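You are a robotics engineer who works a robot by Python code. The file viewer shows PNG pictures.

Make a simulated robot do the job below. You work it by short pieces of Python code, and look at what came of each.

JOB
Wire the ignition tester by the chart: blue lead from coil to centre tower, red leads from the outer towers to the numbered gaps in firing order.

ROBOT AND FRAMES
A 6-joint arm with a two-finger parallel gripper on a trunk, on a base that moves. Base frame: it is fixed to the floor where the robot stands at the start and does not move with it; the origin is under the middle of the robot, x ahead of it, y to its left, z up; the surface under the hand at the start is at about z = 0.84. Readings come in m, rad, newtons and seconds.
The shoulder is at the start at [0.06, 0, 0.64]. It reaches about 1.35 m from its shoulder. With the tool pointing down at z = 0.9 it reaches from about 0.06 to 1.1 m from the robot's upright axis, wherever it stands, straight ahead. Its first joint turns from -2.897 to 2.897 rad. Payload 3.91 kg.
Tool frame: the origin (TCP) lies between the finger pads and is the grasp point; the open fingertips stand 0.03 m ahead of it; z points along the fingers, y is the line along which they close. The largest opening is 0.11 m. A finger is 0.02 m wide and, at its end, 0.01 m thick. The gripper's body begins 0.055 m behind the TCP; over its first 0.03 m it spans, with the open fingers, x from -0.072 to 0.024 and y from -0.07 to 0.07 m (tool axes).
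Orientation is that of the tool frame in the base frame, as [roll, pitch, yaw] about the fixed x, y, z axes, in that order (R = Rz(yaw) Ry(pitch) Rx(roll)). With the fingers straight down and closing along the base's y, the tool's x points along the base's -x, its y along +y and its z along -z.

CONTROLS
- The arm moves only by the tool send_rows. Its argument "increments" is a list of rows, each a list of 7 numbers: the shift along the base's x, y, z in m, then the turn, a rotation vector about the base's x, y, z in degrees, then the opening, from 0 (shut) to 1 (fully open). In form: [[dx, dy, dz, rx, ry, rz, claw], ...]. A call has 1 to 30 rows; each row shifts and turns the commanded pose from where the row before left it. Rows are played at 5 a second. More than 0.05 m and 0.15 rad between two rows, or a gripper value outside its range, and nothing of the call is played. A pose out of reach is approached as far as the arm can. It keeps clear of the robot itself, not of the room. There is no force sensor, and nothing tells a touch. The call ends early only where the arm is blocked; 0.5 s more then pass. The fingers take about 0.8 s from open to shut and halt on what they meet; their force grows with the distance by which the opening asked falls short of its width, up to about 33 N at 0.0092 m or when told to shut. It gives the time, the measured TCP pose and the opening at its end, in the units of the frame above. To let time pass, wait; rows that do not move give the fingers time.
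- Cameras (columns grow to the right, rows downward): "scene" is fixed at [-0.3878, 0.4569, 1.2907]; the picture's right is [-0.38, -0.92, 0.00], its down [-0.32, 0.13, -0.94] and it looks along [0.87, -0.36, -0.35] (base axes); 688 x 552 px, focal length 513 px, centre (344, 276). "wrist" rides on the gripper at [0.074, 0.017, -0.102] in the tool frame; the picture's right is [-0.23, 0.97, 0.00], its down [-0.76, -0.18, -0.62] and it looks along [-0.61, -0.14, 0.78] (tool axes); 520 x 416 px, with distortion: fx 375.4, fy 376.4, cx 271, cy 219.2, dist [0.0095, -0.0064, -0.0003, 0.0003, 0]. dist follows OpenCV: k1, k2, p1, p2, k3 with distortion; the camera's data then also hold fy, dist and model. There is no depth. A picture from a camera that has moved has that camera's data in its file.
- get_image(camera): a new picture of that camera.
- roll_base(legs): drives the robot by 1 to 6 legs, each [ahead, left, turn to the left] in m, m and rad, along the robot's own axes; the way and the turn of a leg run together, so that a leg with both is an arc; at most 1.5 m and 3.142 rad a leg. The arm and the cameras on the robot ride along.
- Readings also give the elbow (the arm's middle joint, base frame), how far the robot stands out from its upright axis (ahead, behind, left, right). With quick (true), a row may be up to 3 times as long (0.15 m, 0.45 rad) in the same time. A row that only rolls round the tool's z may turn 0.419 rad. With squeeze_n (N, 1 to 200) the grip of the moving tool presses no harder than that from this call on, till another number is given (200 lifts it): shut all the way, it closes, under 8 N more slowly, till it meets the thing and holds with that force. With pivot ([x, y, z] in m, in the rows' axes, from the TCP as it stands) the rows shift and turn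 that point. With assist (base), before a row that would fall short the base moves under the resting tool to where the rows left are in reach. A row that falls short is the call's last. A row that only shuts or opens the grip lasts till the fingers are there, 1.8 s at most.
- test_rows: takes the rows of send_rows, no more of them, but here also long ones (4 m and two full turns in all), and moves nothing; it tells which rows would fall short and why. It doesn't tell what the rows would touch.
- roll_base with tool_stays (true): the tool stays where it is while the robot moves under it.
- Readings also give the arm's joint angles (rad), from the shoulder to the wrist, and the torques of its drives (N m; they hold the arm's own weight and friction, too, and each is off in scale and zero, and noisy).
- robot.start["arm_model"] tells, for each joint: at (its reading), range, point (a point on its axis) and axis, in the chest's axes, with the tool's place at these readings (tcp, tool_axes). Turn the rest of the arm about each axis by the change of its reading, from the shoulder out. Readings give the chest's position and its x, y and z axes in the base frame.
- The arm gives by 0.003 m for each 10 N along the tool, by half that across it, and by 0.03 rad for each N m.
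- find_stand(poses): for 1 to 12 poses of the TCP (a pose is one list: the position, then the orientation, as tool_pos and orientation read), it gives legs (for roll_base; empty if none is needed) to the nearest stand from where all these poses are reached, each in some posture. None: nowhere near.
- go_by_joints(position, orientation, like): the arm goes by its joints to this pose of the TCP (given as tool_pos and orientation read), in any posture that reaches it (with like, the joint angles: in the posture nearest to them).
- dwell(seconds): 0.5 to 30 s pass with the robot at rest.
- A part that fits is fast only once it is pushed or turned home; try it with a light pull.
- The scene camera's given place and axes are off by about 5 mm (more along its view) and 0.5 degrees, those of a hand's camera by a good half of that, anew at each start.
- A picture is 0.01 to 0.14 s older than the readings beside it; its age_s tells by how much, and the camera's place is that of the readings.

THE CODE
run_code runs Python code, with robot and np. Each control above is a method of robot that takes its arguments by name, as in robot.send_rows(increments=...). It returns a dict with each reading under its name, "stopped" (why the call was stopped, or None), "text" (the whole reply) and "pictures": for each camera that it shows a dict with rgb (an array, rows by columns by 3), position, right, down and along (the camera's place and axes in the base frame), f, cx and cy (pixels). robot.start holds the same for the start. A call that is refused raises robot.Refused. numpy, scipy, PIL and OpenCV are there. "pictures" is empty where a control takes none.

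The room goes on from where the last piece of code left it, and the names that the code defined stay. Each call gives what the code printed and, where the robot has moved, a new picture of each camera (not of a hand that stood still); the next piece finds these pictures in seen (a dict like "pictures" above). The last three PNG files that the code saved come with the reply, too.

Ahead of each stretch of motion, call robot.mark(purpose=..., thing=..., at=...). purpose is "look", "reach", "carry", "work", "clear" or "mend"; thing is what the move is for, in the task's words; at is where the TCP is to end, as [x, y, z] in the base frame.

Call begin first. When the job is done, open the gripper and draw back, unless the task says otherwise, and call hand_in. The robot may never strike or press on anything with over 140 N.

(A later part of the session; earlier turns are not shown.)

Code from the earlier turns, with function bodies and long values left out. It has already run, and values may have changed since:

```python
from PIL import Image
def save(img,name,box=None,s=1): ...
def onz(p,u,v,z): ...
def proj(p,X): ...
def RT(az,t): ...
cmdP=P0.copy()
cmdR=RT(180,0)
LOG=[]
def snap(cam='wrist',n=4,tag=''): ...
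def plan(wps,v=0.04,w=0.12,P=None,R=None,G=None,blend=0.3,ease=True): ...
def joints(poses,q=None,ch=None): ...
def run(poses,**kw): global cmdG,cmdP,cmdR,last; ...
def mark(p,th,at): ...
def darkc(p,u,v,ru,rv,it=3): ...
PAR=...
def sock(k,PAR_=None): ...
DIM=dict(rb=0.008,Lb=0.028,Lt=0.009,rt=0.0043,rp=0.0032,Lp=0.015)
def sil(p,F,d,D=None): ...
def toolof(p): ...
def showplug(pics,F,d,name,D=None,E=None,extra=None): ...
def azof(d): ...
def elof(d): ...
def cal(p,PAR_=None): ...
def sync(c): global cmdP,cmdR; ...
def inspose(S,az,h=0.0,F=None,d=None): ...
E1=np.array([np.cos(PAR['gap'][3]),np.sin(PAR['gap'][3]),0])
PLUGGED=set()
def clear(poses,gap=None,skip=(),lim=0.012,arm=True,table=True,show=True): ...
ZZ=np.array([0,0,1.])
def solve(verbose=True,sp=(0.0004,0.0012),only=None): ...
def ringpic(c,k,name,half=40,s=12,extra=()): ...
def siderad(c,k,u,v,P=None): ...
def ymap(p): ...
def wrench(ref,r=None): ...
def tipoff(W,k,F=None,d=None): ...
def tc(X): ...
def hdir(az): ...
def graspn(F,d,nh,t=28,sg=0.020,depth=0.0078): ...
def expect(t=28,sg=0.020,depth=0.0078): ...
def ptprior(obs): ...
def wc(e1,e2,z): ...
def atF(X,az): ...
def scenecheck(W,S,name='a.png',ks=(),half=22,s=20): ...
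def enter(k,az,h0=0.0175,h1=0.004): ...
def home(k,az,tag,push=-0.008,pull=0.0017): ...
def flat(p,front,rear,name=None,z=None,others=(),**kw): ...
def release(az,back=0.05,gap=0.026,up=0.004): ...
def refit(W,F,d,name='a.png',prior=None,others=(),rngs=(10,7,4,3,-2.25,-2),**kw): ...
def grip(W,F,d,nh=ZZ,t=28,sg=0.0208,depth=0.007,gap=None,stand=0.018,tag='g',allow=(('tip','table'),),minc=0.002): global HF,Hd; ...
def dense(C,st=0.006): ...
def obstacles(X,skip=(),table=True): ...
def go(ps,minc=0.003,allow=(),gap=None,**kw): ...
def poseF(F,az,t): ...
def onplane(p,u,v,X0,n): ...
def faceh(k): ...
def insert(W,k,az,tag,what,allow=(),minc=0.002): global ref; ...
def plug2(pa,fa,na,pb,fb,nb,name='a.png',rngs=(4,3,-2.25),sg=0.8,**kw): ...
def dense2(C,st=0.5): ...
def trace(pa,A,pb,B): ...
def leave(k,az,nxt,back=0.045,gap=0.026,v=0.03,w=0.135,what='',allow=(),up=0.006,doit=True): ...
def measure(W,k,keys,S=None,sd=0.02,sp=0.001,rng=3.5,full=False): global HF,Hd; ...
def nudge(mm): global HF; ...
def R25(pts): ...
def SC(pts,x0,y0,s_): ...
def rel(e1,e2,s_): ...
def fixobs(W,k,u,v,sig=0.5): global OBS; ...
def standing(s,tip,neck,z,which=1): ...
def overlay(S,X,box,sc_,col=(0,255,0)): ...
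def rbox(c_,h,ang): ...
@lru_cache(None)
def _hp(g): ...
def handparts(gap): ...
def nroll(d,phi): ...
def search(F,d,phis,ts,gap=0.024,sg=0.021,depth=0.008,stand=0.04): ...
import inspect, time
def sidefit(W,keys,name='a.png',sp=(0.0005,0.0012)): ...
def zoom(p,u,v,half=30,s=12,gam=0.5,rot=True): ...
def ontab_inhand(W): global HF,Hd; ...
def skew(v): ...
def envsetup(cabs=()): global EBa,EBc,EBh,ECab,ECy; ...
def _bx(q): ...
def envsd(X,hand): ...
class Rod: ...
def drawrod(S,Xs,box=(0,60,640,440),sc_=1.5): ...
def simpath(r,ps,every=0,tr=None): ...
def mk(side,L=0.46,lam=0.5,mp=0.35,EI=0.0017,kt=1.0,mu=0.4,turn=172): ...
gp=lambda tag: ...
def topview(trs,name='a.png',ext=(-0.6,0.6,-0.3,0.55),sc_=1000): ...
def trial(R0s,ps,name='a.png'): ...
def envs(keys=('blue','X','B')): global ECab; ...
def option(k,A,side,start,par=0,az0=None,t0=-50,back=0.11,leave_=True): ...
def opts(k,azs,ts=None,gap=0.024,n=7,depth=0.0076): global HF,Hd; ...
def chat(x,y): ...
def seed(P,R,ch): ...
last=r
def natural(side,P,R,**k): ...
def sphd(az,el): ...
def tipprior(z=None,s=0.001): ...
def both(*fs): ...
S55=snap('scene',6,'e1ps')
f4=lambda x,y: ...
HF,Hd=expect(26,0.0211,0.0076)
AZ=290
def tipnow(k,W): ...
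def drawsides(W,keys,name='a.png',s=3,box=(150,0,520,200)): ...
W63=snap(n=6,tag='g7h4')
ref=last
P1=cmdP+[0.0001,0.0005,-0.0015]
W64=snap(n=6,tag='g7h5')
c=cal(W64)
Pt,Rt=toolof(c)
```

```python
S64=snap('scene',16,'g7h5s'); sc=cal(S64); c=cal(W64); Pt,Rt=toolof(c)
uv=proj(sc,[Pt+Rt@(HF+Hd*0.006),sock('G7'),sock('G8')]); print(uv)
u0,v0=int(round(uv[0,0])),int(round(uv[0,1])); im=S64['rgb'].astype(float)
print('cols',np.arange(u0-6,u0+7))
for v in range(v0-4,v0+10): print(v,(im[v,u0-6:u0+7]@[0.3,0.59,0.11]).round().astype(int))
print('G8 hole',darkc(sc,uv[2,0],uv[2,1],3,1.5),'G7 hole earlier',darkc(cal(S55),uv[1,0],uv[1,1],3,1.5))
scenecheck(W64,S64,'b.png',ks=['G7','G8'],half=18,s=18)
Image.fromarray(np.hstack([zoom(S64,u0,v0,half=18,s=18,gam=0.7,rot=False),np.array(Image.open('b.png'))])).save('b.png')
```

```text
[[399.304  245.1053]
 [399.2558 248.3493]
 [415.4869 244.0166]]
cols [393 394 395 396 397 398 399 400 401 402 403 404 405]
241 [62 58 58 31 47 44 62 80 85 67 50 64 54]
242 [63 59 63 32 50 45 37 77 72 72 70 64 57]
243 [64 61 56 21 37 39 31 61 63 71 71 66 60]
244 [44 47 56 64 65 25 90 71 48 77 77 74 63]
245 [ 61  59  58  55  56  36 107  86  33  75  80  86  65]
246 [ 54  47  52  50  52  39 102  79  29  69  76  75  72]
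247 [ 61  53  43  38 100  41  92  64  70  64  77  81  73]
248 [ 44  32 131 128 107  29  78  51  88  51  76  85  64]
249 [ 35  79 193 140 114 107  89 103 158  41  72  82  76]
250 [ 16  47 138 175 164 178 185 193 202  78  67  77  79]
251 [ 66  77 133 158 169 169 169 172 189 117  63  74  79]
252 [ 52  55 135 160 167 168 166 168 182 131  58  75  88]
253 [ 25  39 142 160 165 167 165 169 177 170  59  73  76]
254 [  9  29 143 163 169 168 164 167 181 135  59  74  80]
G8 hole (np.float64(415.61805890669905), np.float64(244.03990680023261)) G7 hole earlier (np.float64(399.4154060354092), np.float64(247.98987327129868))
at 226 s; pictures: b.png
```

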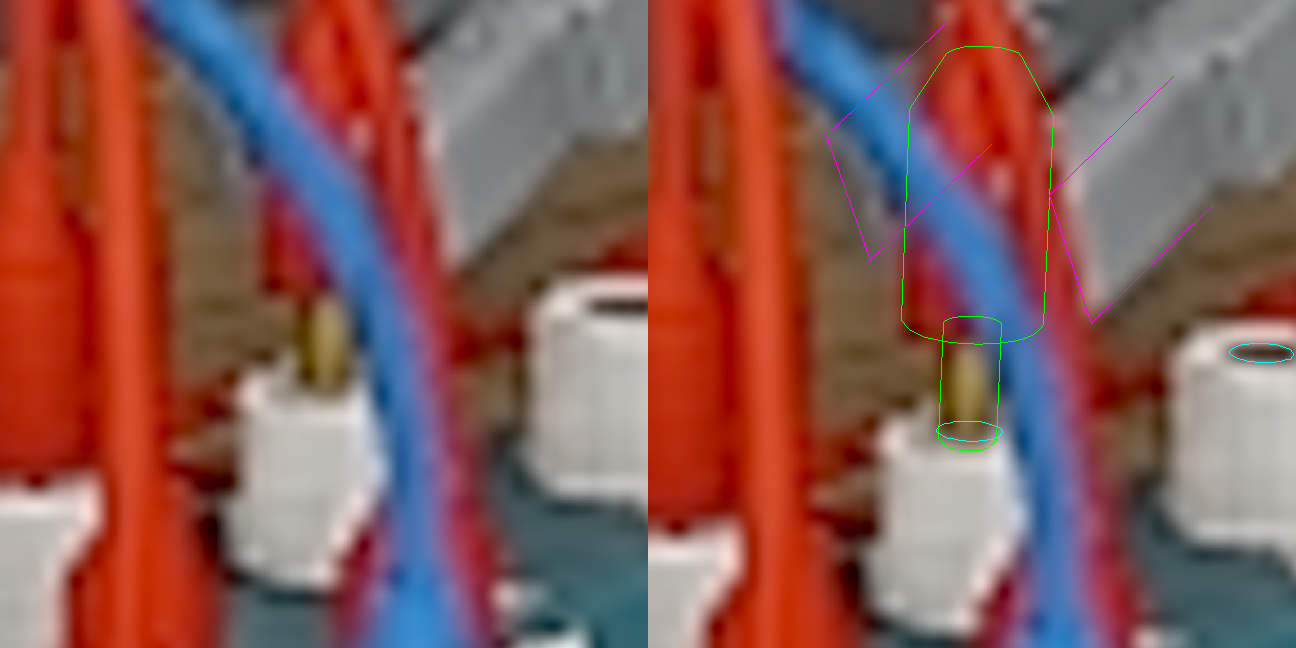

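```python
P0=cmdP.copy(); dv=hdir(352)
run([(P0+dv*0.0008,cmdR,0),(P0+dv*0.0016,cmdR,0)]); print(wrench(ref),'face %.1f'%(faceh('G7')*1000))
W65=snap(n=4,tag='g7h6'); sidefit(W65,['G8','G7','T5'],sp=(0.0006,0.0015)); tipoff(W65,'G7')
c=cal(W65); Pt,Rt=toolof(c); ringpic(c,'G7','a.png',half=40,s=8,extra=sil(c,Pt+Rt@HF,Rt@Hd))
```

```text
t 226.3 stopped None pos [ 0.5421 -0.0675  0.9827] err mm [-2.3 -1.5  0.3] rot err deg [-0.22  0.28  0.21] gap 0.0154 q [  -1.    8.  102.   58.   98. -116.]
[-4.5 -2.1  0.2] face 9.4
G8 [(np.float64(0.87), 13, np.float64(0.38)), (np.float64(-0.02), 15, np.float64(0.87))]; G7 [(np.float64(0.26), 5, np.float64(0.13)), (np.float64(-0.12), 6, np.float64(0.07))]; T5 [(np.float64(1.86), 16, np.float64(0.09)), (np.float64(-1.01), 12, np.float64(0.08))]; 
before [0.42 0.22 1.08]
after [ 0.04 -0.2   0.28] [-0.     -0.0001  0.0007 -0.0003 -0.001  -0.0002] radii [np.float64(10.44), np.float64(10.37), np.float64(10.55)]
G7 tip - hole mm [ 0.  -0.1 -5.6] face z 9.2 axis [-0.008 -0.007 -1.   ]
at 226 s; pictures: scene, wrist, a.png
```

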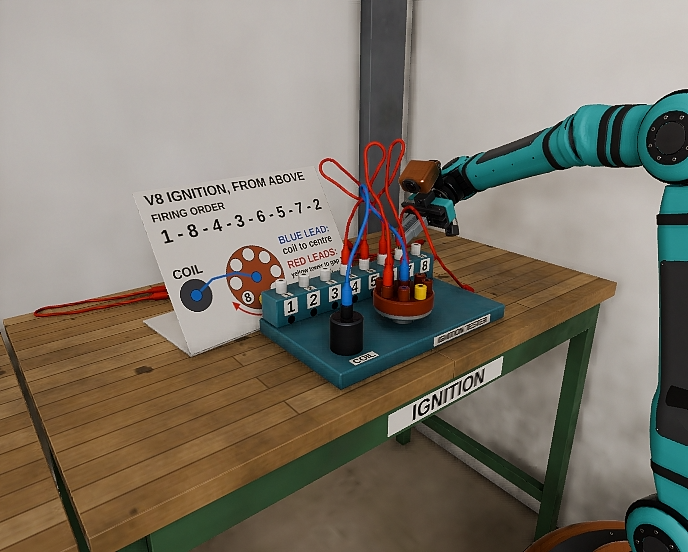

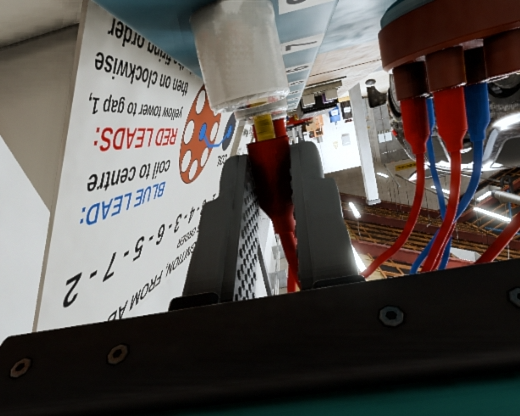

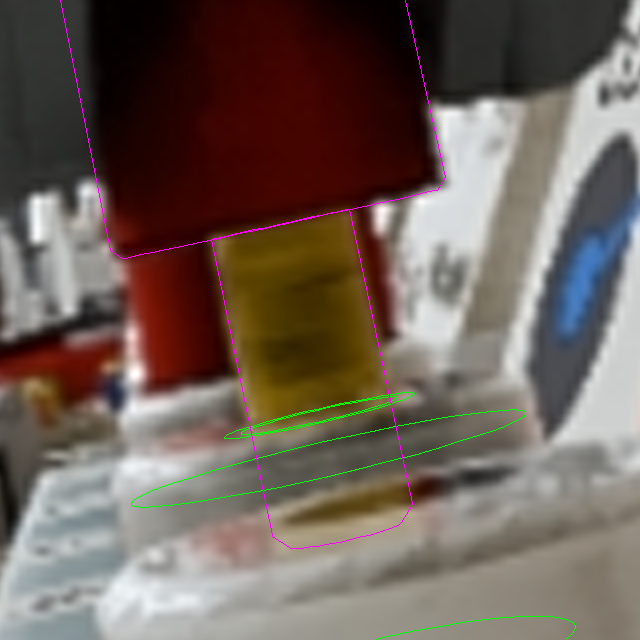

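```python
P_,R_=inspose(sock('G7'),AZ,0.0092); cmdP=P_+[0.0009,0.0002,0]; cmdR=R_
W66=home('G7',AZ,'g7s3')
```

```text
t 227.8 stopped None pos [ 0.5422 -0.0686  0.9723] err mm [ 0.6 -0.8  7.1] rot err deg [0.77 0.26 0.04] gap 0.0154 q [  -0.    9.  103.   59.   97. -118.]
force [-2.7  1.2 28.5]
G7 tip - hole mm [  0.5  -0.2 -15.3] face z -0.4 axis [-0.004  0.013 -1.   ]
t 228.7 stopped None pos [ 0.5423 -0.0681  0.9727] err mm [ 0.7 -0.3 -3.5] rot err deg [-0.21  0.44  0.21] gap 0.0154 q [  -1.    8.  103.   58.   97. -117.]
force [-4.2 -0.7 -3.6]
G7 tip - hole mm [  0.6  -0.9 -15.5] face z -0.6 axis [-0.007 -0.004 -1.   ]
at 229 s; pictures: scene, wrist, b.png
```

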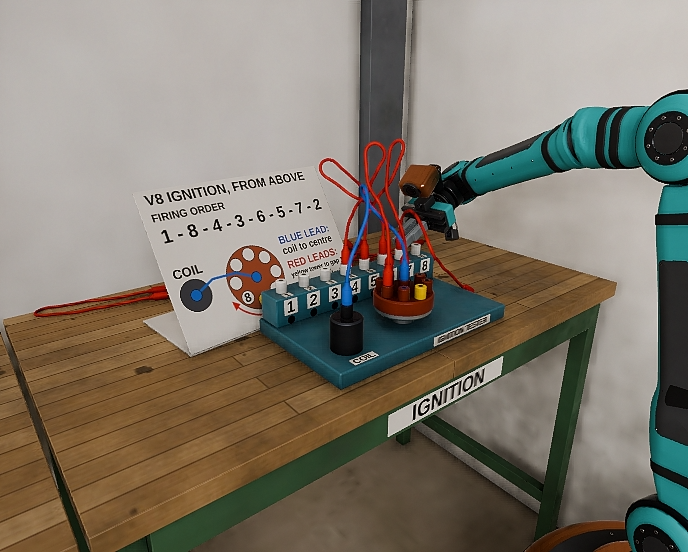

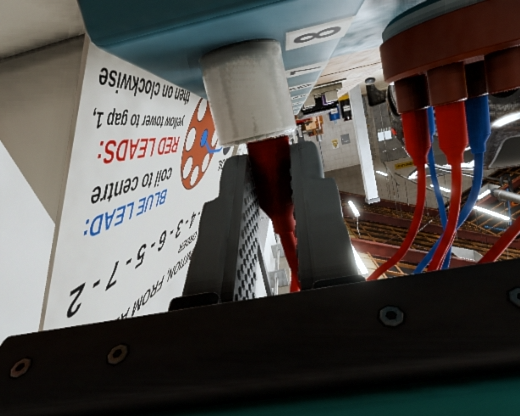

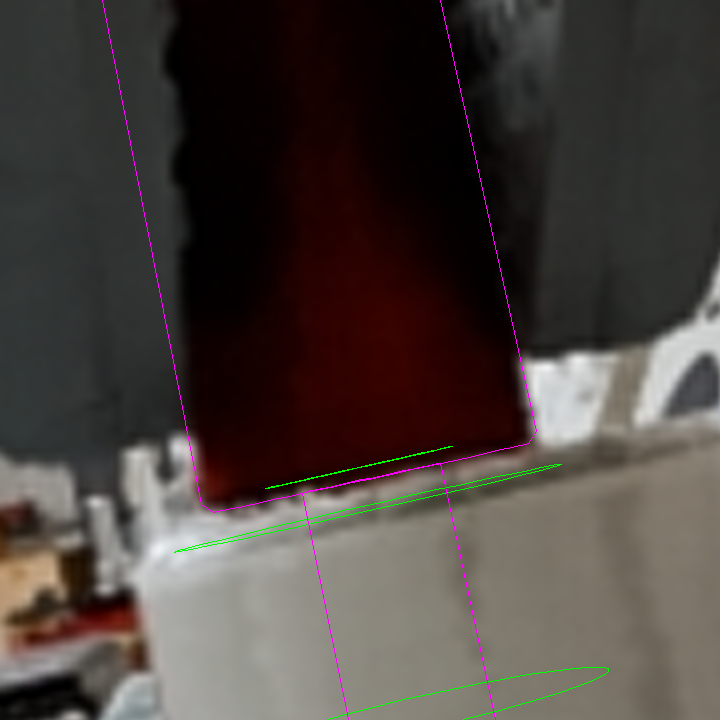

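```python
PLUGGED.add('G7')
S66=snap('scene',6,'g7ss2'); sc=cal(S66)
Bn=onz(sc,462.0,286.3,0.874); Fq=onz(sc,472.5,292.0,0.852); d5=(Fq-Bn)/np.linalg.norm(Fq-Bn); print(tc(Bn),tc(Fq),np.linalg.norm(Fq-Bn),azof(d5),elof(d5))
F5=Bn+d5*0.0392
Pg,Rg,n=graspn(F5,d5,ZZ,30,0.021,0.0078); g=0.028/0.11
nxt=[(wc(0.255,0.115,1.0),RT(290,-38),g),(Pg+n*0.06,Rg,g)]
ps=leave('G7',AZ,nxt,back=0.04,gap=0.026,v=0.028,w=0.12)
print(len(ps)); b=clear(ps,lim=0.02); print(np.degrees(joints(ps)).round(0)[::3])
mark('clear','red plug in gap 7',ps[4][0])
go(ps[:5],allow=[('tip','plugG7'),('tip','G7')])
mark('reach','free plug of the lead in gap 7',Pg)
go(ps[5:]); time.sleep(0.3)
W67=snap(tag='e2l'); S67=snap('scene',4,'e2ls')
save(S67['rgb'],'b.png',(340,130,600,340),4)
```

```text
[ 0.207  0.03  -0.077] [ 0.243  0.028 -0.099] 0.042143195056445815 -76.80618799327539 -31.468499338884076
15
close: tip-plugG7 -1.2@0, tip-G7 4.1@0, finger-plugG7 8.5@0, tip-G8 11.0@4, finger-G8 18.7@2
[[  -0.    9.  103.   58.   97. -118.]
 [   2.    9.  101.   58.   99. -118.]
 [   4.    8.   98.   46.   98. -117.]
 [   4.    4.   98.   30.   92. -115.]
 [   0.   -3.  105.   13.   82. -108.]]
close: tip-plugG7 -1.2@0, tip-G7 4.1@0, finger-plugG7 8.5@0, tip-G8 11.0@4
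t 230.3 stopped None pos [ 0.555  -0.1042  0.9782] err mm [-0.3  1.2 -2. ] rot err deg [0.01 0.17 0.23] gap 0.0257 q [   3.   10.  101.   57.  100. -118.]
close: 
t 232.9 stopped None pos [ 0.4626 -0.2088  0.9361] err mm [-0.4  0.4 -2.2] rot err deg [-0.1   0.25  0.15] gap 0.0285 q [  -3.   -6.  111.    1.   76. -100.]
at 233 s; pictures: scene, wrist, b.png
```

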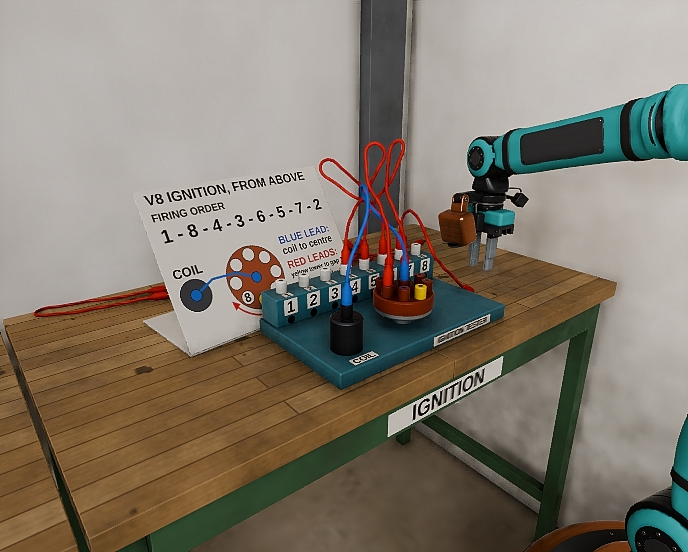

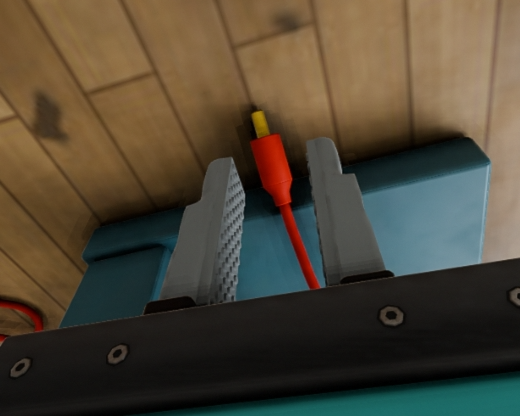

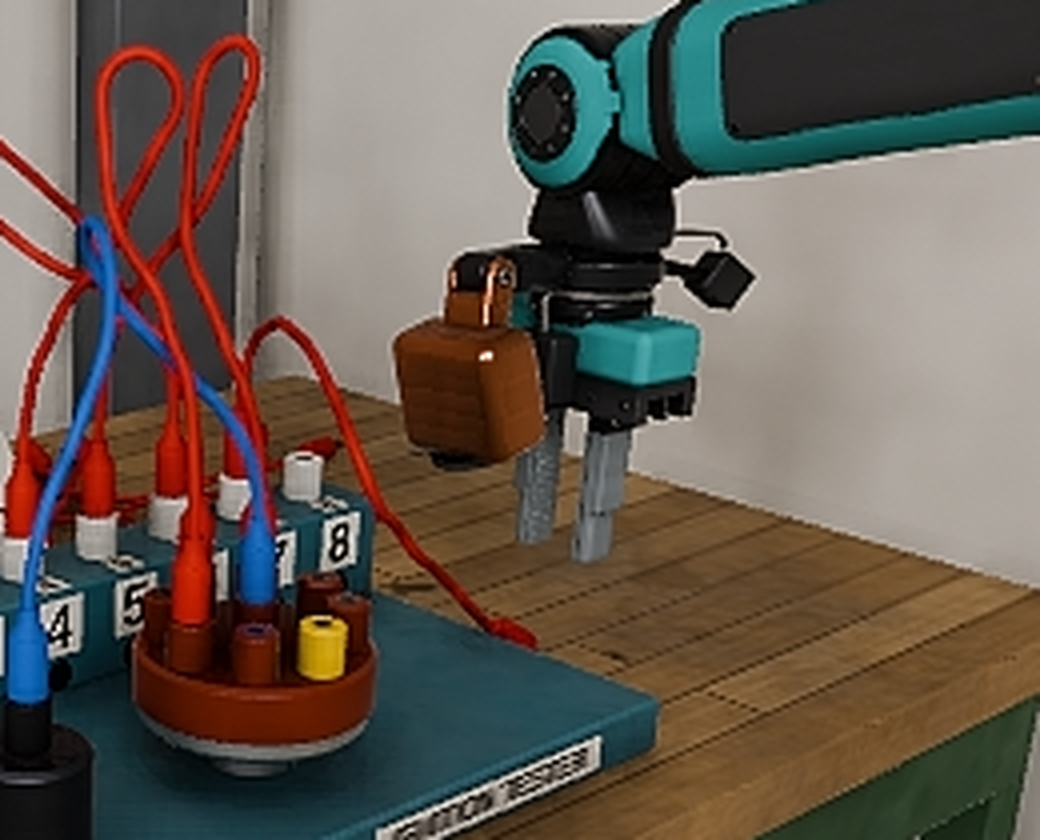

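```python
F6,d6=refit(W67,F5,d5,prior=both(tipprior(),ptprior([(cal(S67),0.0392,462.0,286.3,1.0)])),rngs=(10,7,4,3,-2.25,-2))
print(tc(F6),'neck',tc(F6-d6*0.0392)); showplug([cal(W67),cal(S67)],F6,d6,'a.png')
search(F6,d6,[-10,0,10],[28,31],gap=0.026,depth=0.0085)
opts('T6',[255,265,275,286],[30],gap=0.024)
```

```text
plug F [ 0.4666 -0.1915  0.8497] d [ 0.2786 -0.7764 -0.5653] az -70.3 el -34.4 n 171 rms 0.17 {}
[ 0.245  0.035 -0.101] neck [ 0.213  0.033 -0.079]
t 28 phi -10 n az -53 el 54 [  -5.   -1.  112.    4.   79. -110.] tip-table 10, tip-base 12, body-bar 13, finger-base 14
t 28 phi 0 n az -70 el 56 [  -4.   -4.  115.    7.   71. -107.] tip-table 13, tip-base 14, finger-base 18
t 28 phi 10 n az -88 el 54 [  -3.   -8.  118.    9.   63. -105.] tip-table 10, tip-base 15, finger-base 18
t 31 phi -10 n az -53 el 54 [  -7.   -1.  112.    1.   79. -109.] tip-table 11, body-bar 12, tip-base 12, finger-base 13
t 31 phi 0 n az -70 el 56 [  -6.   -5.  115.    4.   71. -105.] tip-table 14, tip-base 14, finger-base 17
t 31 phi 10 n az -88 el 54 [  -5.   -8.  118.    6.   62. -102.] tip-table 11, tip-base 15, finger-base 16
T6 30 255 [ -7. -19. 128.  66.  62. -97.] tip-T7 4, tip-plugT5 9, tip-~D 16, tip-T5 17, tip-plugC 19, finger-T7 19
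T6 30 265 [  -6.  -15.  125.   64.   71. -103.] tip-T7 4, tip-plugT5 5, tip-T5 14, tip-~D 14
T6 30 275 [  -5.  -12.  122.   62.   80. -108.] tip-plugT5 2, tip-T7 4, tip-T5 11, tip-~D 12
T6 30 286 [  -6.   -8.  119.   58.   88. -113.] tip-plugT5 -0, tip-T7 7, tip-T5 7, tip-~D 12, finger-plugT5 18
at 233 s; pictures: a.png
```

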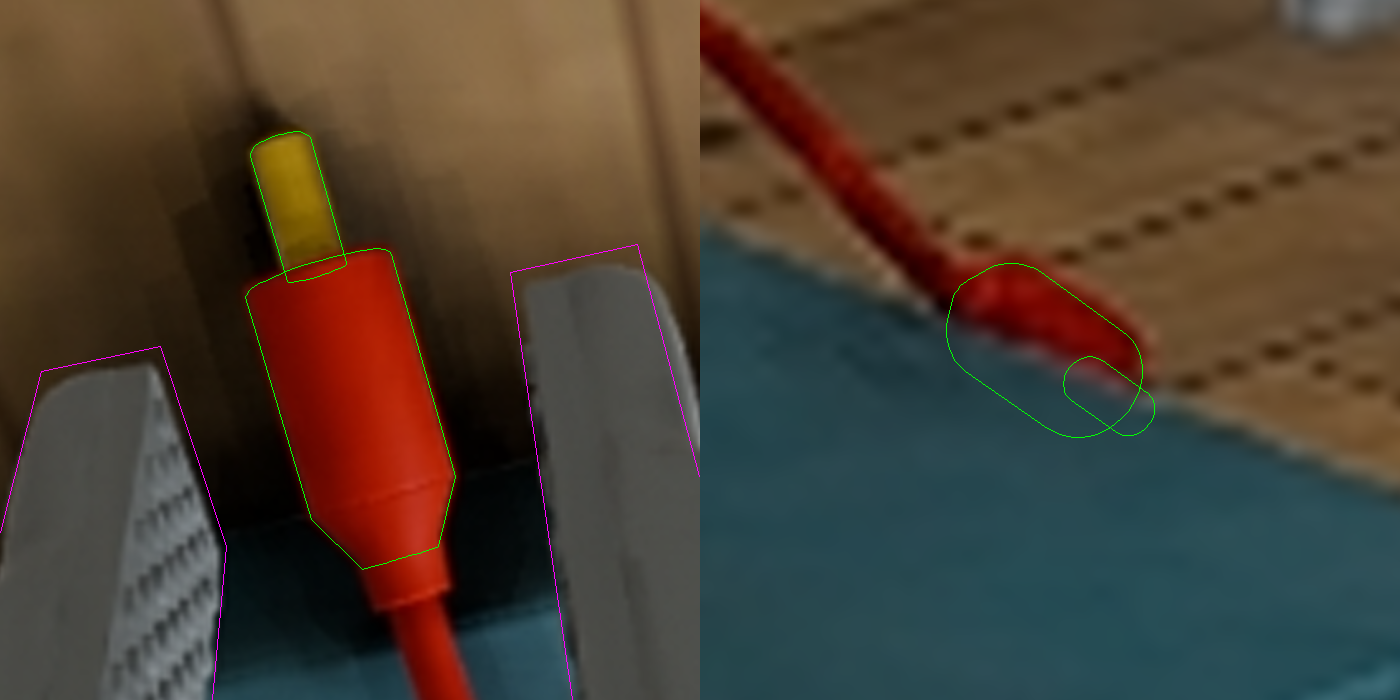

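```python
v=cal(W67)['position']-F6; F6b=F6+v/np.linalg.norm(v)*0.0009
W68=grip(W67,F6b,d6,nh=nroll(d6,3),t=30,sg=0.0208,depth=0.0088,stand=0.02,tag='e2g')
S68=snap('scene',4,'e2gs'); save(S68['rgb'],'a.png',(360,150,560,330),4)
```

```text
sync [ 0.  -0.1 -1.6] [-0.05  0.3   0.05]
close: 
t 235.2 stopped None pos [ 0.4644 -0.1822  0.8844] err mm [2.2 0.8 0.8] rot err deg [-0.04 -0.21 -0.16] gap 0.0156 q [  -5.   -6.  116.    5.   68. -105.]
force [-0.4 -0.7  1.1]
expect [0.0124 0.     0.0323]
plug F [ 0.4686 -0.1907  0.851 ] d [ 0.2856 -0.7573 -0.5873] az -69.3 el -36.0 n 96 rms 0.16 {}
in hand F [ 0.0123 -0.0003  0.0331] d [ 0.8505 -0.012   0.5258] angle 31.7 tip [ 0.025  -0.0005  0.0409]
at 237 s; pictures: scene, wrist, b.png, a.png
```

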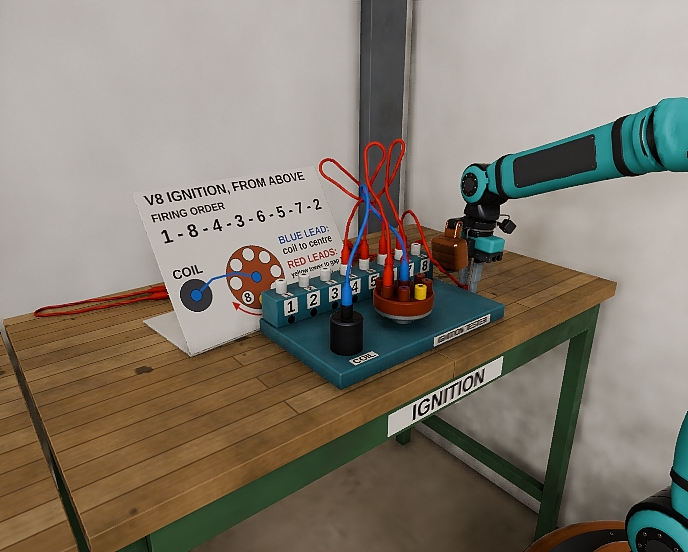

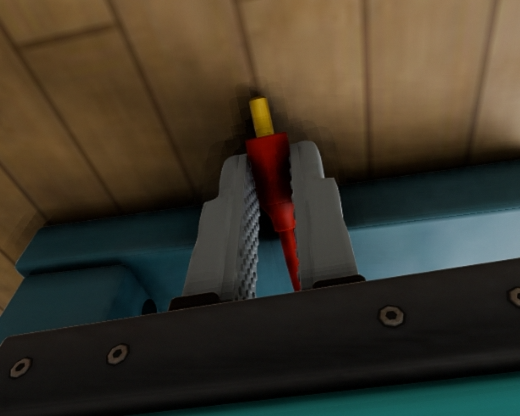

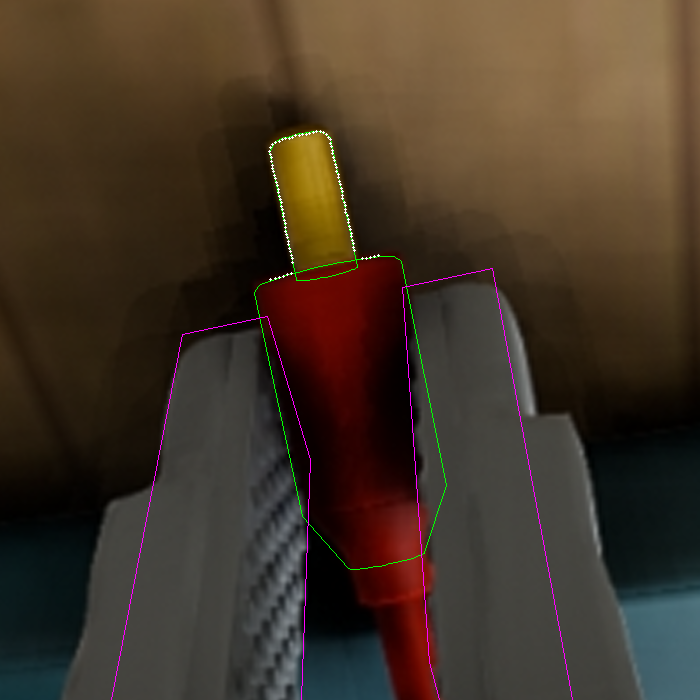

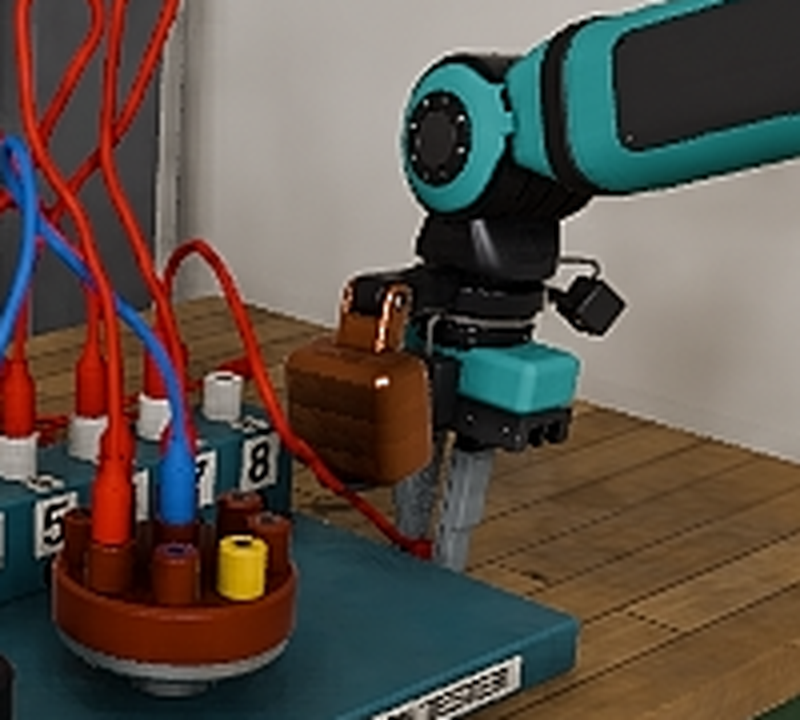

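```python
AZ=258; Ph,Rh=inspose(sock('T6'),AZ,0.022)
wps=[(cmdP+[0,0,0.03]+E1*0.008,cmdR,0),(*poseF(wc(0.215,-0.005,0.975),275,-35),0),(Ph+hdir(AZ)*0.07+[0,0,0.022],Rh,0),(Ph+[0,0,0.012],Rh,0)]
ps=plan(wps,v=0.026,w=0.11); ps+=[(Ph+[0,0,0.006],Rh,0),(Ph,Rh,0)]
print(len(ps)); mark('carry','red lead from gap 7 to the right tower (seventh in firing order)',inspose(sock('T6'),AZ,0)[0])
go(ps); time.sleep(0.3)
W69=snap(tag='t6h'); S69=snap('scene',10,'t6hs')
print('prior',HF,Hd); HFp=HF.copy()
measure(W69,'T6',['T6','T7','T0'],S69,sd=0.02,sp=0.002,rng=3)
Image.fromarray(np.vstack([np.array(Image.open('a.png'))[:,:1340],np.hstack([np.array(Image.open('b.png'))[:640],np.array(Image.open('c.png'))])])).save('c.png')
save(S69['rgb'],'b.png',(300,110,560,340),3.5)
```

```text
17
close: tip-plugT5 10.7@15
t 242.6 stopped None pos [ 0.3728 -0.0267  1.002 ] err mm [ 1.  -0.2  1.3] rot err deg [-0.22  0.04 -0.09] gap 0.0155 q [ -7. -18. 124.  62.  66. -94.]
prior [ 0.0123 -0.0003  0.0331] [ 0.8505 -0.012   0.5258]
T6 [ 3.6 -1.9] 0.72; T7 [-0.3  2.5] 0.13; T0 [-0.6  2. ] 0.22; 
wrist t6h T6(-2.6,3.4) T7(0.5,-0.5) T0(0.1,-0.2)
c_t6h [-0.0003  0.0001 -0.0017  0.0003  0.0001 -0.0009] +- [0.2 0.3 0.7 1.1 1.1 1.3]
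plug F [ 0.3774 -0.0064  0.9739] d [ 0.0068 -0.0123 -0.9999] az -60.9 el -89.2 n 118 rms 0.31 {}
in hand F [ 0.012  -0.0002  0.034 ] d [ 0.8541 -0.0204  0.5197] angle 31.3 tip [ 0.0248 -0.0005  0.0417]
T6 tip - hole mm [ 1.3 -1.2  8.1] face z 23.0 axis [ 0.007 -0.012 -1.   ]
at 243 s; pictures: scene, wrist, a.png, c.png, b.png
```

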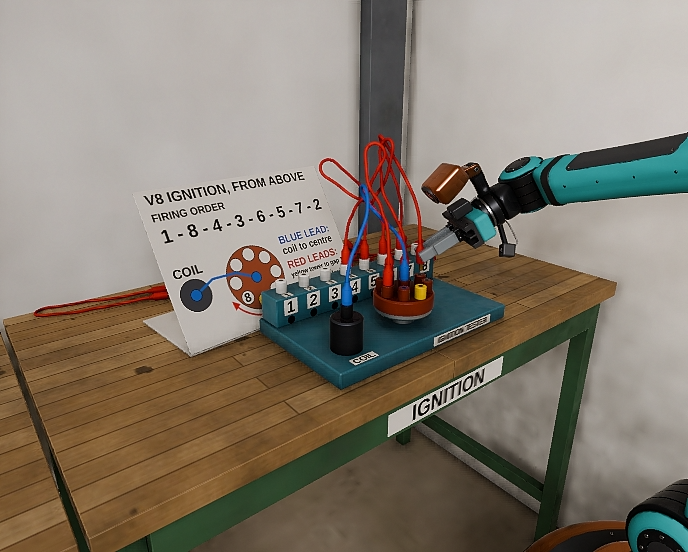

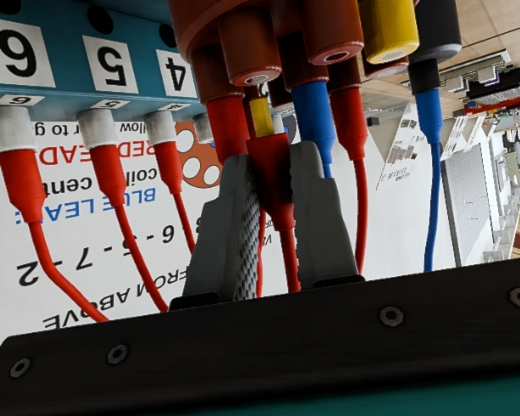

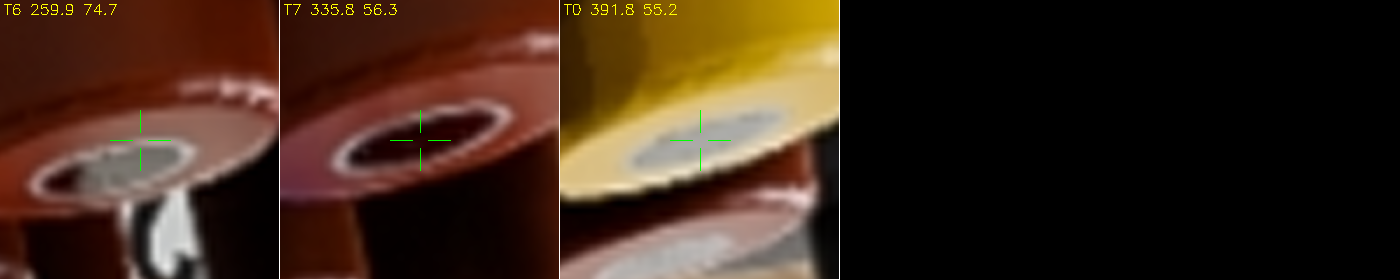

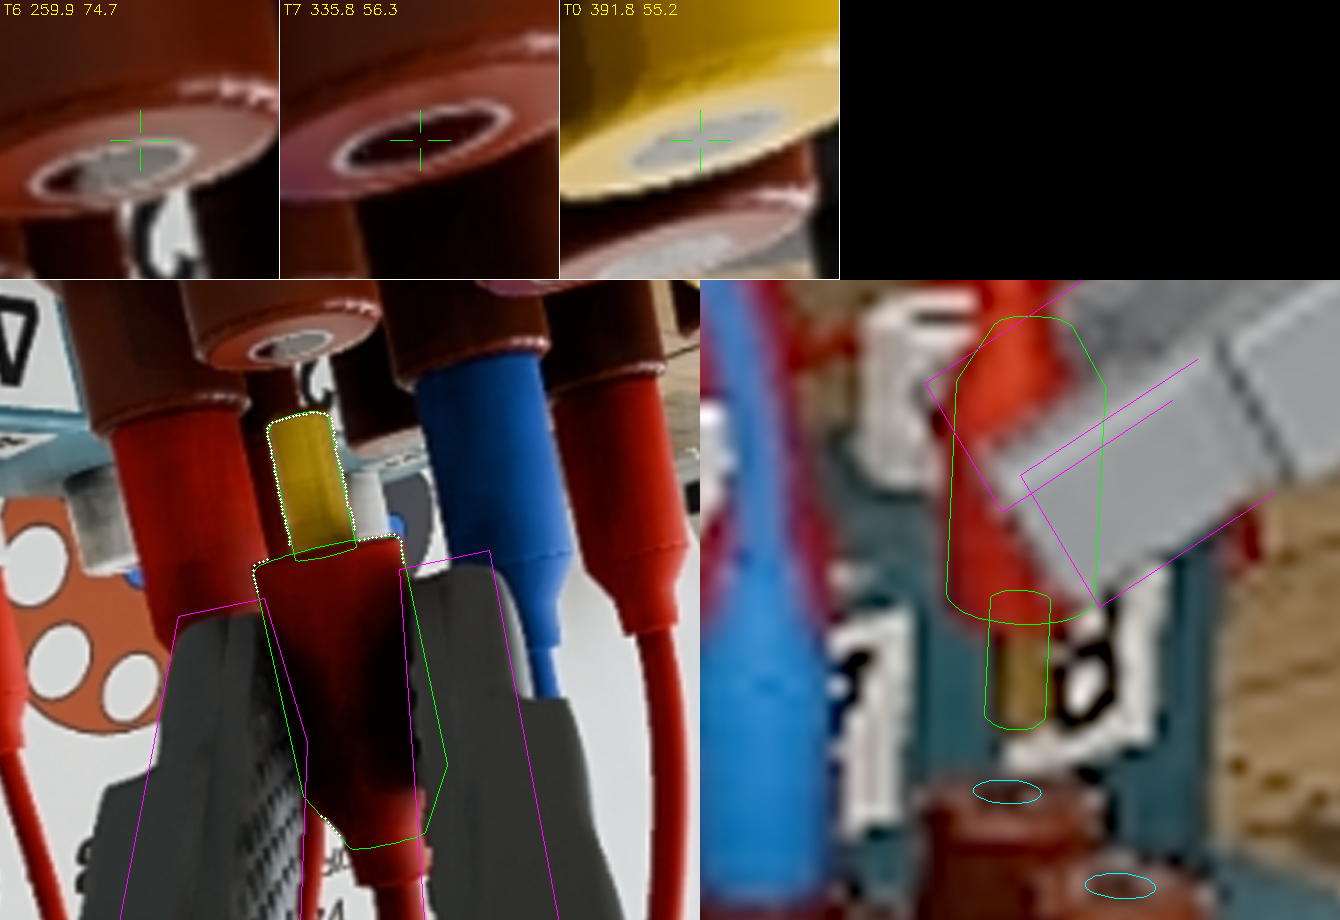

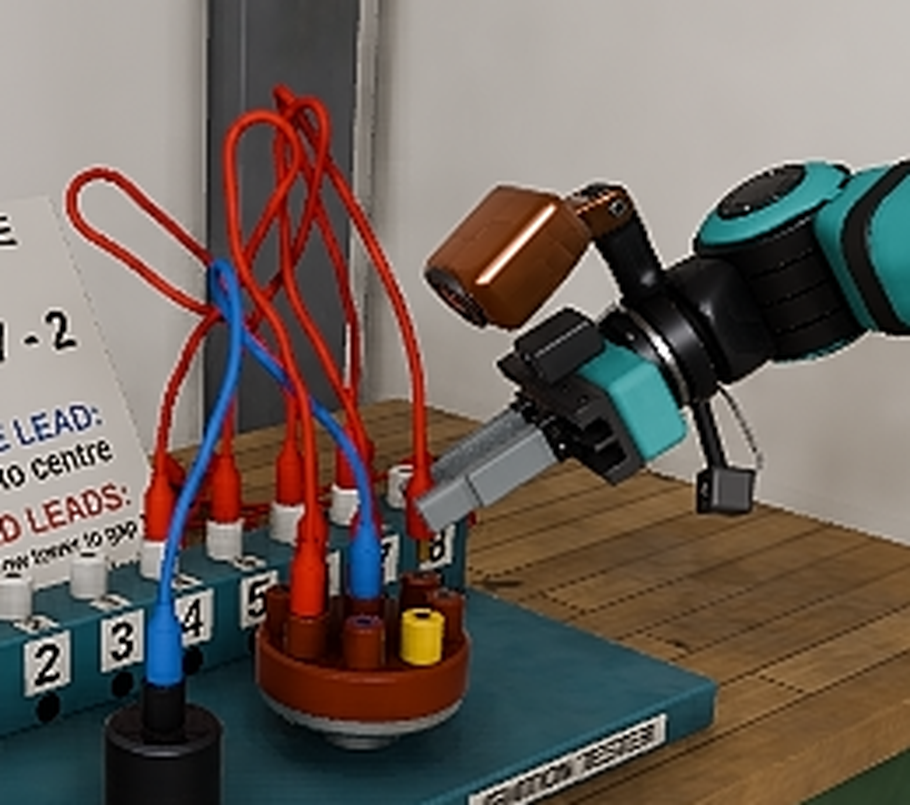

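```python
fixobs(W69,'T6',255.9,79.0,0.3); fixobs(W69,'T0',392.5,55.3,0.5); PAR['c_t6h']=np.zeros(6); solve(1,only=['c_t6h'])
nudge(0.4); tipoff(W69,'T6')
def insert2(W,k,az,tag,what,allow=(),minc=0.002):
    global ref
    ref=last; sync(cal(W)); mark('work',what,inspose(sock(k),az,0)[0])
    P1,R=inspose(sock(k),az,0.0172); P2,_=inspose(sock(k),az,0.0075)
    ps=plan([(P1,R,0)],v=0.003,w=0.02,ease=False)+[(P1,R,0)]+plan([(P2,R,0)],P=P1,R=R,v=0.0025,ease=False)
    go(ps,allow=list(allow)+[('tip',k)],minc=minc); f=wrench(ref); print('force',f,'face mm %.1f'%(faceh(k)*1000))
    if faceh(k)>0.0108 and f[2]>7:
        Wx=snap(tag=tag+'x'); tipoff(Wx,k); c=cal(Wx); Pt,Rt=toolof(c); ringpic(c,k,'b.png',s=10,extra=sil(c,Pt+Rt@HF,Rt@Hd)); print('NOT IN'); return Wx
    return home(k,az,tag)
W70=insert2(W69,'T6',AZ,'t6s','red plug into the right tower')
```

```text
wrist t6h T7(0.0,-0.1) T6(0.1,-0.1) T0(-0.4,0.1)
c_t6h [ 0.0001 -0.0008 -0.      0.0007 -0.      0.    ] +- [0.2 0.2 0.3 1.2 1.1 1.1]
T6 tip - hole mm [1.1 0.2 7.6] face z 22.5 axis [ 0.006 -0.012 -1.   ]
sync [ 1.2 -0.1  0.7] [-0.21  0.05 -0.07]
close: tip-plugT5 7.6@6, tip-T6 11.4@6
t 244.2 stopped None pos [ 0.3711 -0.0272  0.9928] err mm [-1.   0.1  6.5] rot err deg [ 0.97 -0.41 -0.18] gap 0.0155 q [ -7. -18. 126.  64.  66. -96.]
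force [ 0.   6.1 20.8] face mm 14.4
T6 tip - hole mm [-0.3  0.9 -0.8] face z 14.0 axis [ 0.007  0.017 -1.   ]
NOT IN
at 244 s; pictures: scene, wrist, b.png
```

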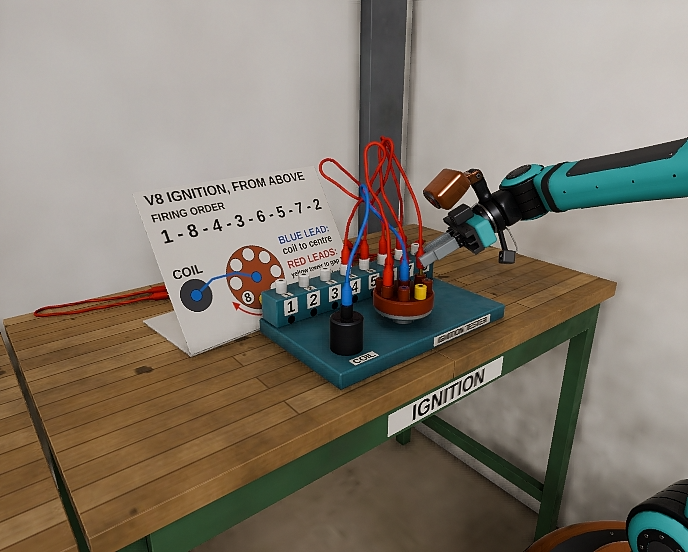

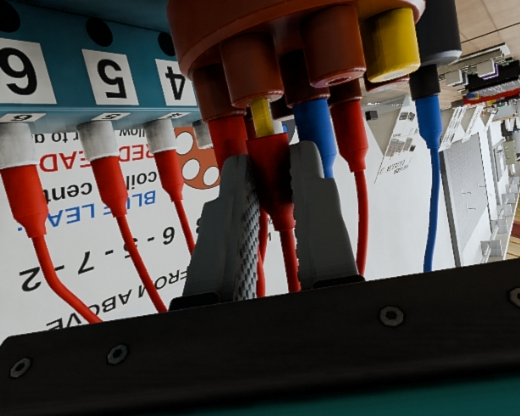

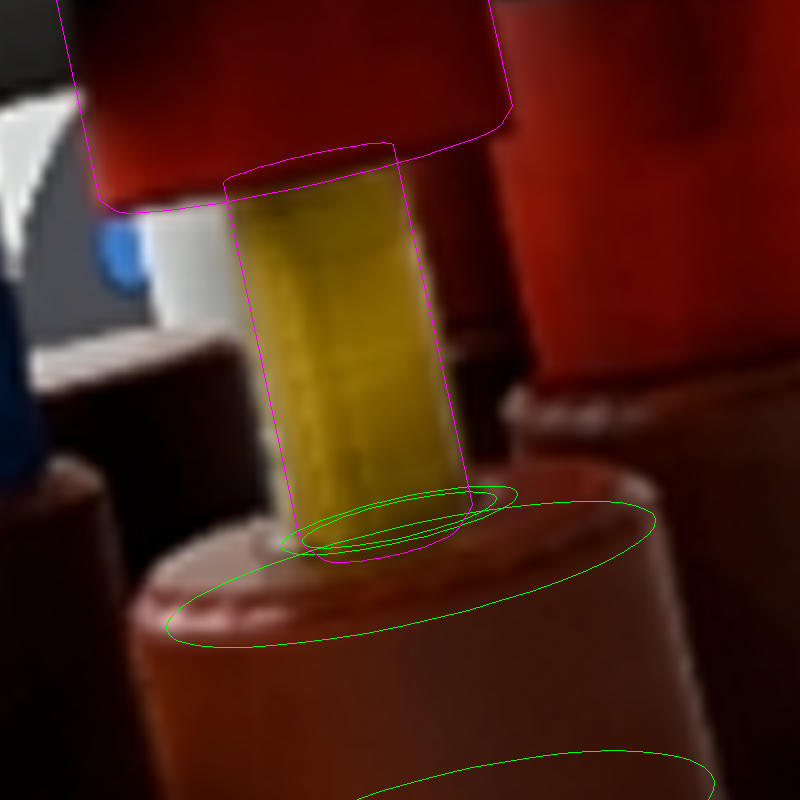

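```python
def scenepin(W,k,Sref,n=16,half=14,s=22,name='b.png',h=0.007):
    S=snap('scene',n,W['tag']+'s'); sc=cal(S); Pt,Rt=toolof(cal(W))
    uv=proj(sc,[Pt+Rt@(HF+Hd*h),Pt+Rt@(HF+Hd*DIM['Lp']),sock(k)]); print('pred pin mid, tip, hole',uv.round(2).tolist(),'px/mm %.2f'%(sc['f']/((sock(k)-sc['position'])@sc['along'])/1000))
    u0,v0=int(round(uv[0,0])),int(round(uv[0,1])); im=S['rgb'].astype(float); print('cols',np.arange(u0-5,u0+6))
    for v in range(v0-2,v0+4): print(v,(im[v,u0-5:u0+6]@[0.3,0.59,0.11]).round().astype(int),(im[v,u0-5:u0+6]@[0.5,0.5,-1]).round().astype(int))
    if Sref is not None: print('hole',np.round(darkc(cal(Sref),uv[2,0],uv[2,1],3,1.5),2))
    scenecheck(W,S,name,ks=[k],half=half,s=s); u,v=proj(sc,Pt+Rt@HF)[0]
    Image.fromarray(np.hstack([zoom(S,u,v,half=half,s=s,gam=0.7,rot=False),np.array(Image.open(name))])).save(name); return S
sidefit(W70,['T6','T7','T0']); tipoff(W70,'T6')
S70=scenepin(W70,'T6',S55)
```

```text
T6 [(np.float64(2.21), 11, np.float64(0.08)), (np.float64(-0.98), 16, np.float64(0.2))]; T7 [(np.float64(2.21), 16, np.float64(0.28)), None]; T0 [(np.float64(2.07), 16, np.float64(1.24)), (np.float64(-1.97), 12, np.float64(0.34))]; 
before [1.47 1.67]
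after [-0.05  0.15] [-0.0005  0.0001  0.0003 -0.0002 -0.0005 -0.0002] radii [np.float64(10.59), np.float64(10.37)]
T6 tip - hole mm [ 0.4  0.9 -0.9] face z 14.0 axis [ 0.008  0.017 -1.   ]
pred pin mid, tip, hole [[419.24, 270.07], [418.95, 274.05], [419.52, 273.63]] px/mm 0.54
cols [414 415 416 417 418 419 420 421 422 423 424]
268 [ 28  37  42  44  29  32  36  29  26  23 113] [-12 -18  -8   8  28  46  53  44  38  22  12]
269 [25 38 33 35 39 14 77 63 21  2  2] [-14 -20 -20 -10   7  21  52  52  28   4   3]
270 [28 39 33 34 38 14 77 53 53 80 66] [-16 -22 -22 -18  -2  18  50  52  34  18  10]
271 [ 26  37  34  35  36  16  73  52  57 163 158] [-15 -20 -20 -16  -1  20  51  52  34  16   7]
272 [26 35 38 40 54 15 84 51 24 90 22] [-12 -12 -10  -5   6  19  52  52  30  16   6]
273 [29 41 31 37 22 14 76 51 34 44 16] [-5  0  6 10 16 19 49 50 38 24 12]
hole [418.76 273.24]
at 244 s; pictures: b.png
```

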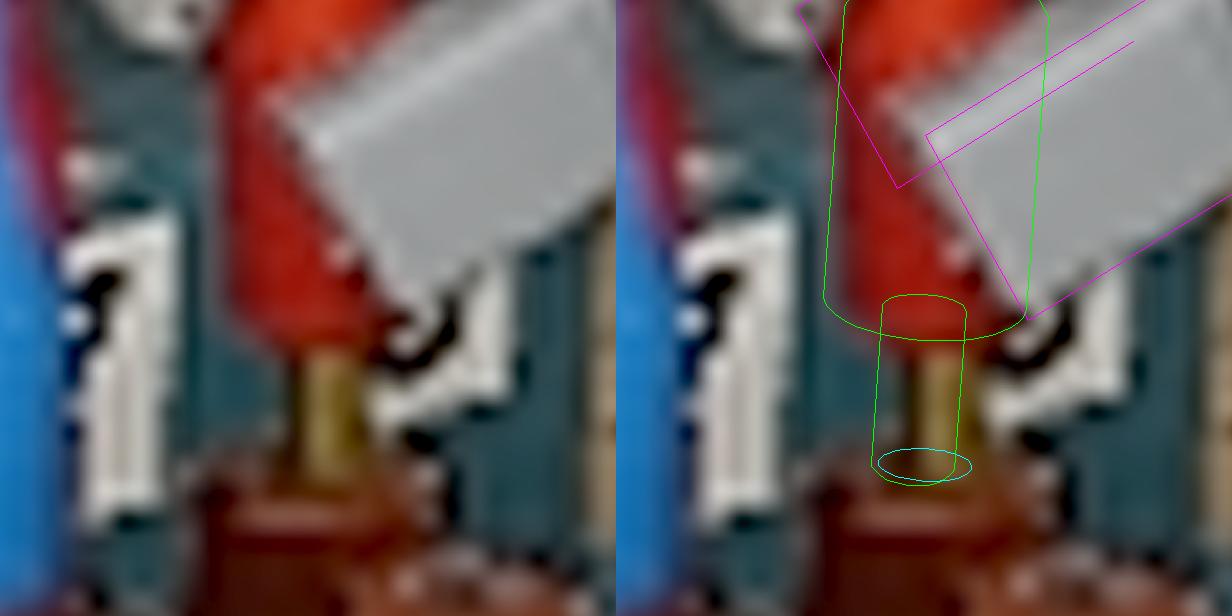

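```python
mark('mend','red plug on the lip of the right tower',inspose(sock('T6'),AZ,0)[0])
P0=cmdP+[0,0,0.003]; dv=-hdir(AZ-4)
run([(P0,cmdR,0),(P0+dv*0.001,cmdR,0),(P0+dv*0.0018,cmdR,0),(P0+dv*0.0024,cmdR,0)]); print(wrench(ref),'face %.1f'%(faceh('T6')*1000))
nudge(2.0)
W71=snap(n=4,tag='t6h2'); sidefit(W71,['T6','T7','T0']); tipoff(W71,'T6'); S71=scenepin(W71,'T6',None)
```

```text
t 245.2 stopped None pos [ 0.3726 -0.0243  0.9892] err mm [-0.1  0.7 -0.1] rot err deg [ 0.12 -0.02 -0.17] gap 0.0155 q [ -7. -18. 125.  63.  65. -95.]
[ 0.2 -0.7  3.3] face 10.5
T6 [(np.float64(0.42), 11, np.float64(0.1)), (np.float64(0.53), 16, np.float64(0.17))]; T7 [(np.float64(-0.39), 16, np.float64(0.31)), None]; T0 [(np.float64(-0.59), 16, np.float64(1.31)), (np.float64(-0.16), 11, np.float64(0.3))]; 
before [-0.09 -0.15]
after [ 0.01 -0.02] [ 0. -0. -0.  0.  0.  0.] radii [np.float64(10.57), np.float64(10.25)]
T6 tip - hole mm [ 0.7  1.1 -3.6] face z 11.3 axis [-0.     0.002 -1.   ]
pred pin mid, tip, hole [[418.94, 271.42], [418.71, 275.39], [419.52, 273.63]] px/mm 0.54
cols [414 415 416 417 418 419 420 421 422 423 424]
269 [24 40 29 36 36 47 36 44 61  5  1] [-4  4 20 36 48 56 55 49 34  9  2]
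270 [ 24  29  32  26  23  48  40  59 149  45  63] [-10 -10   1  18  33  50  50  40  26  14  10]
271 [ 22  30  28  29  23  61  44  50 151 149 160] [-13 -16  -8   8  30  46  46  32  18  10   6]
272 [ 22  31  31  29  19  69  35  53 111  78  20] [-11 -11  -5  10  24  46  44  30  18  10   3]
273 [25 32 24 22 18 61 40 24 36 37 16] [-5 -1  6 16 24 42 40 31 22 15 10]
274 [57 19 24 35 19 48 35 50 46 37 44] [ 2  8 15 22 26 37 38 32 28 26 22]
at 245 s; pictures: scene, wrist, b.png
```

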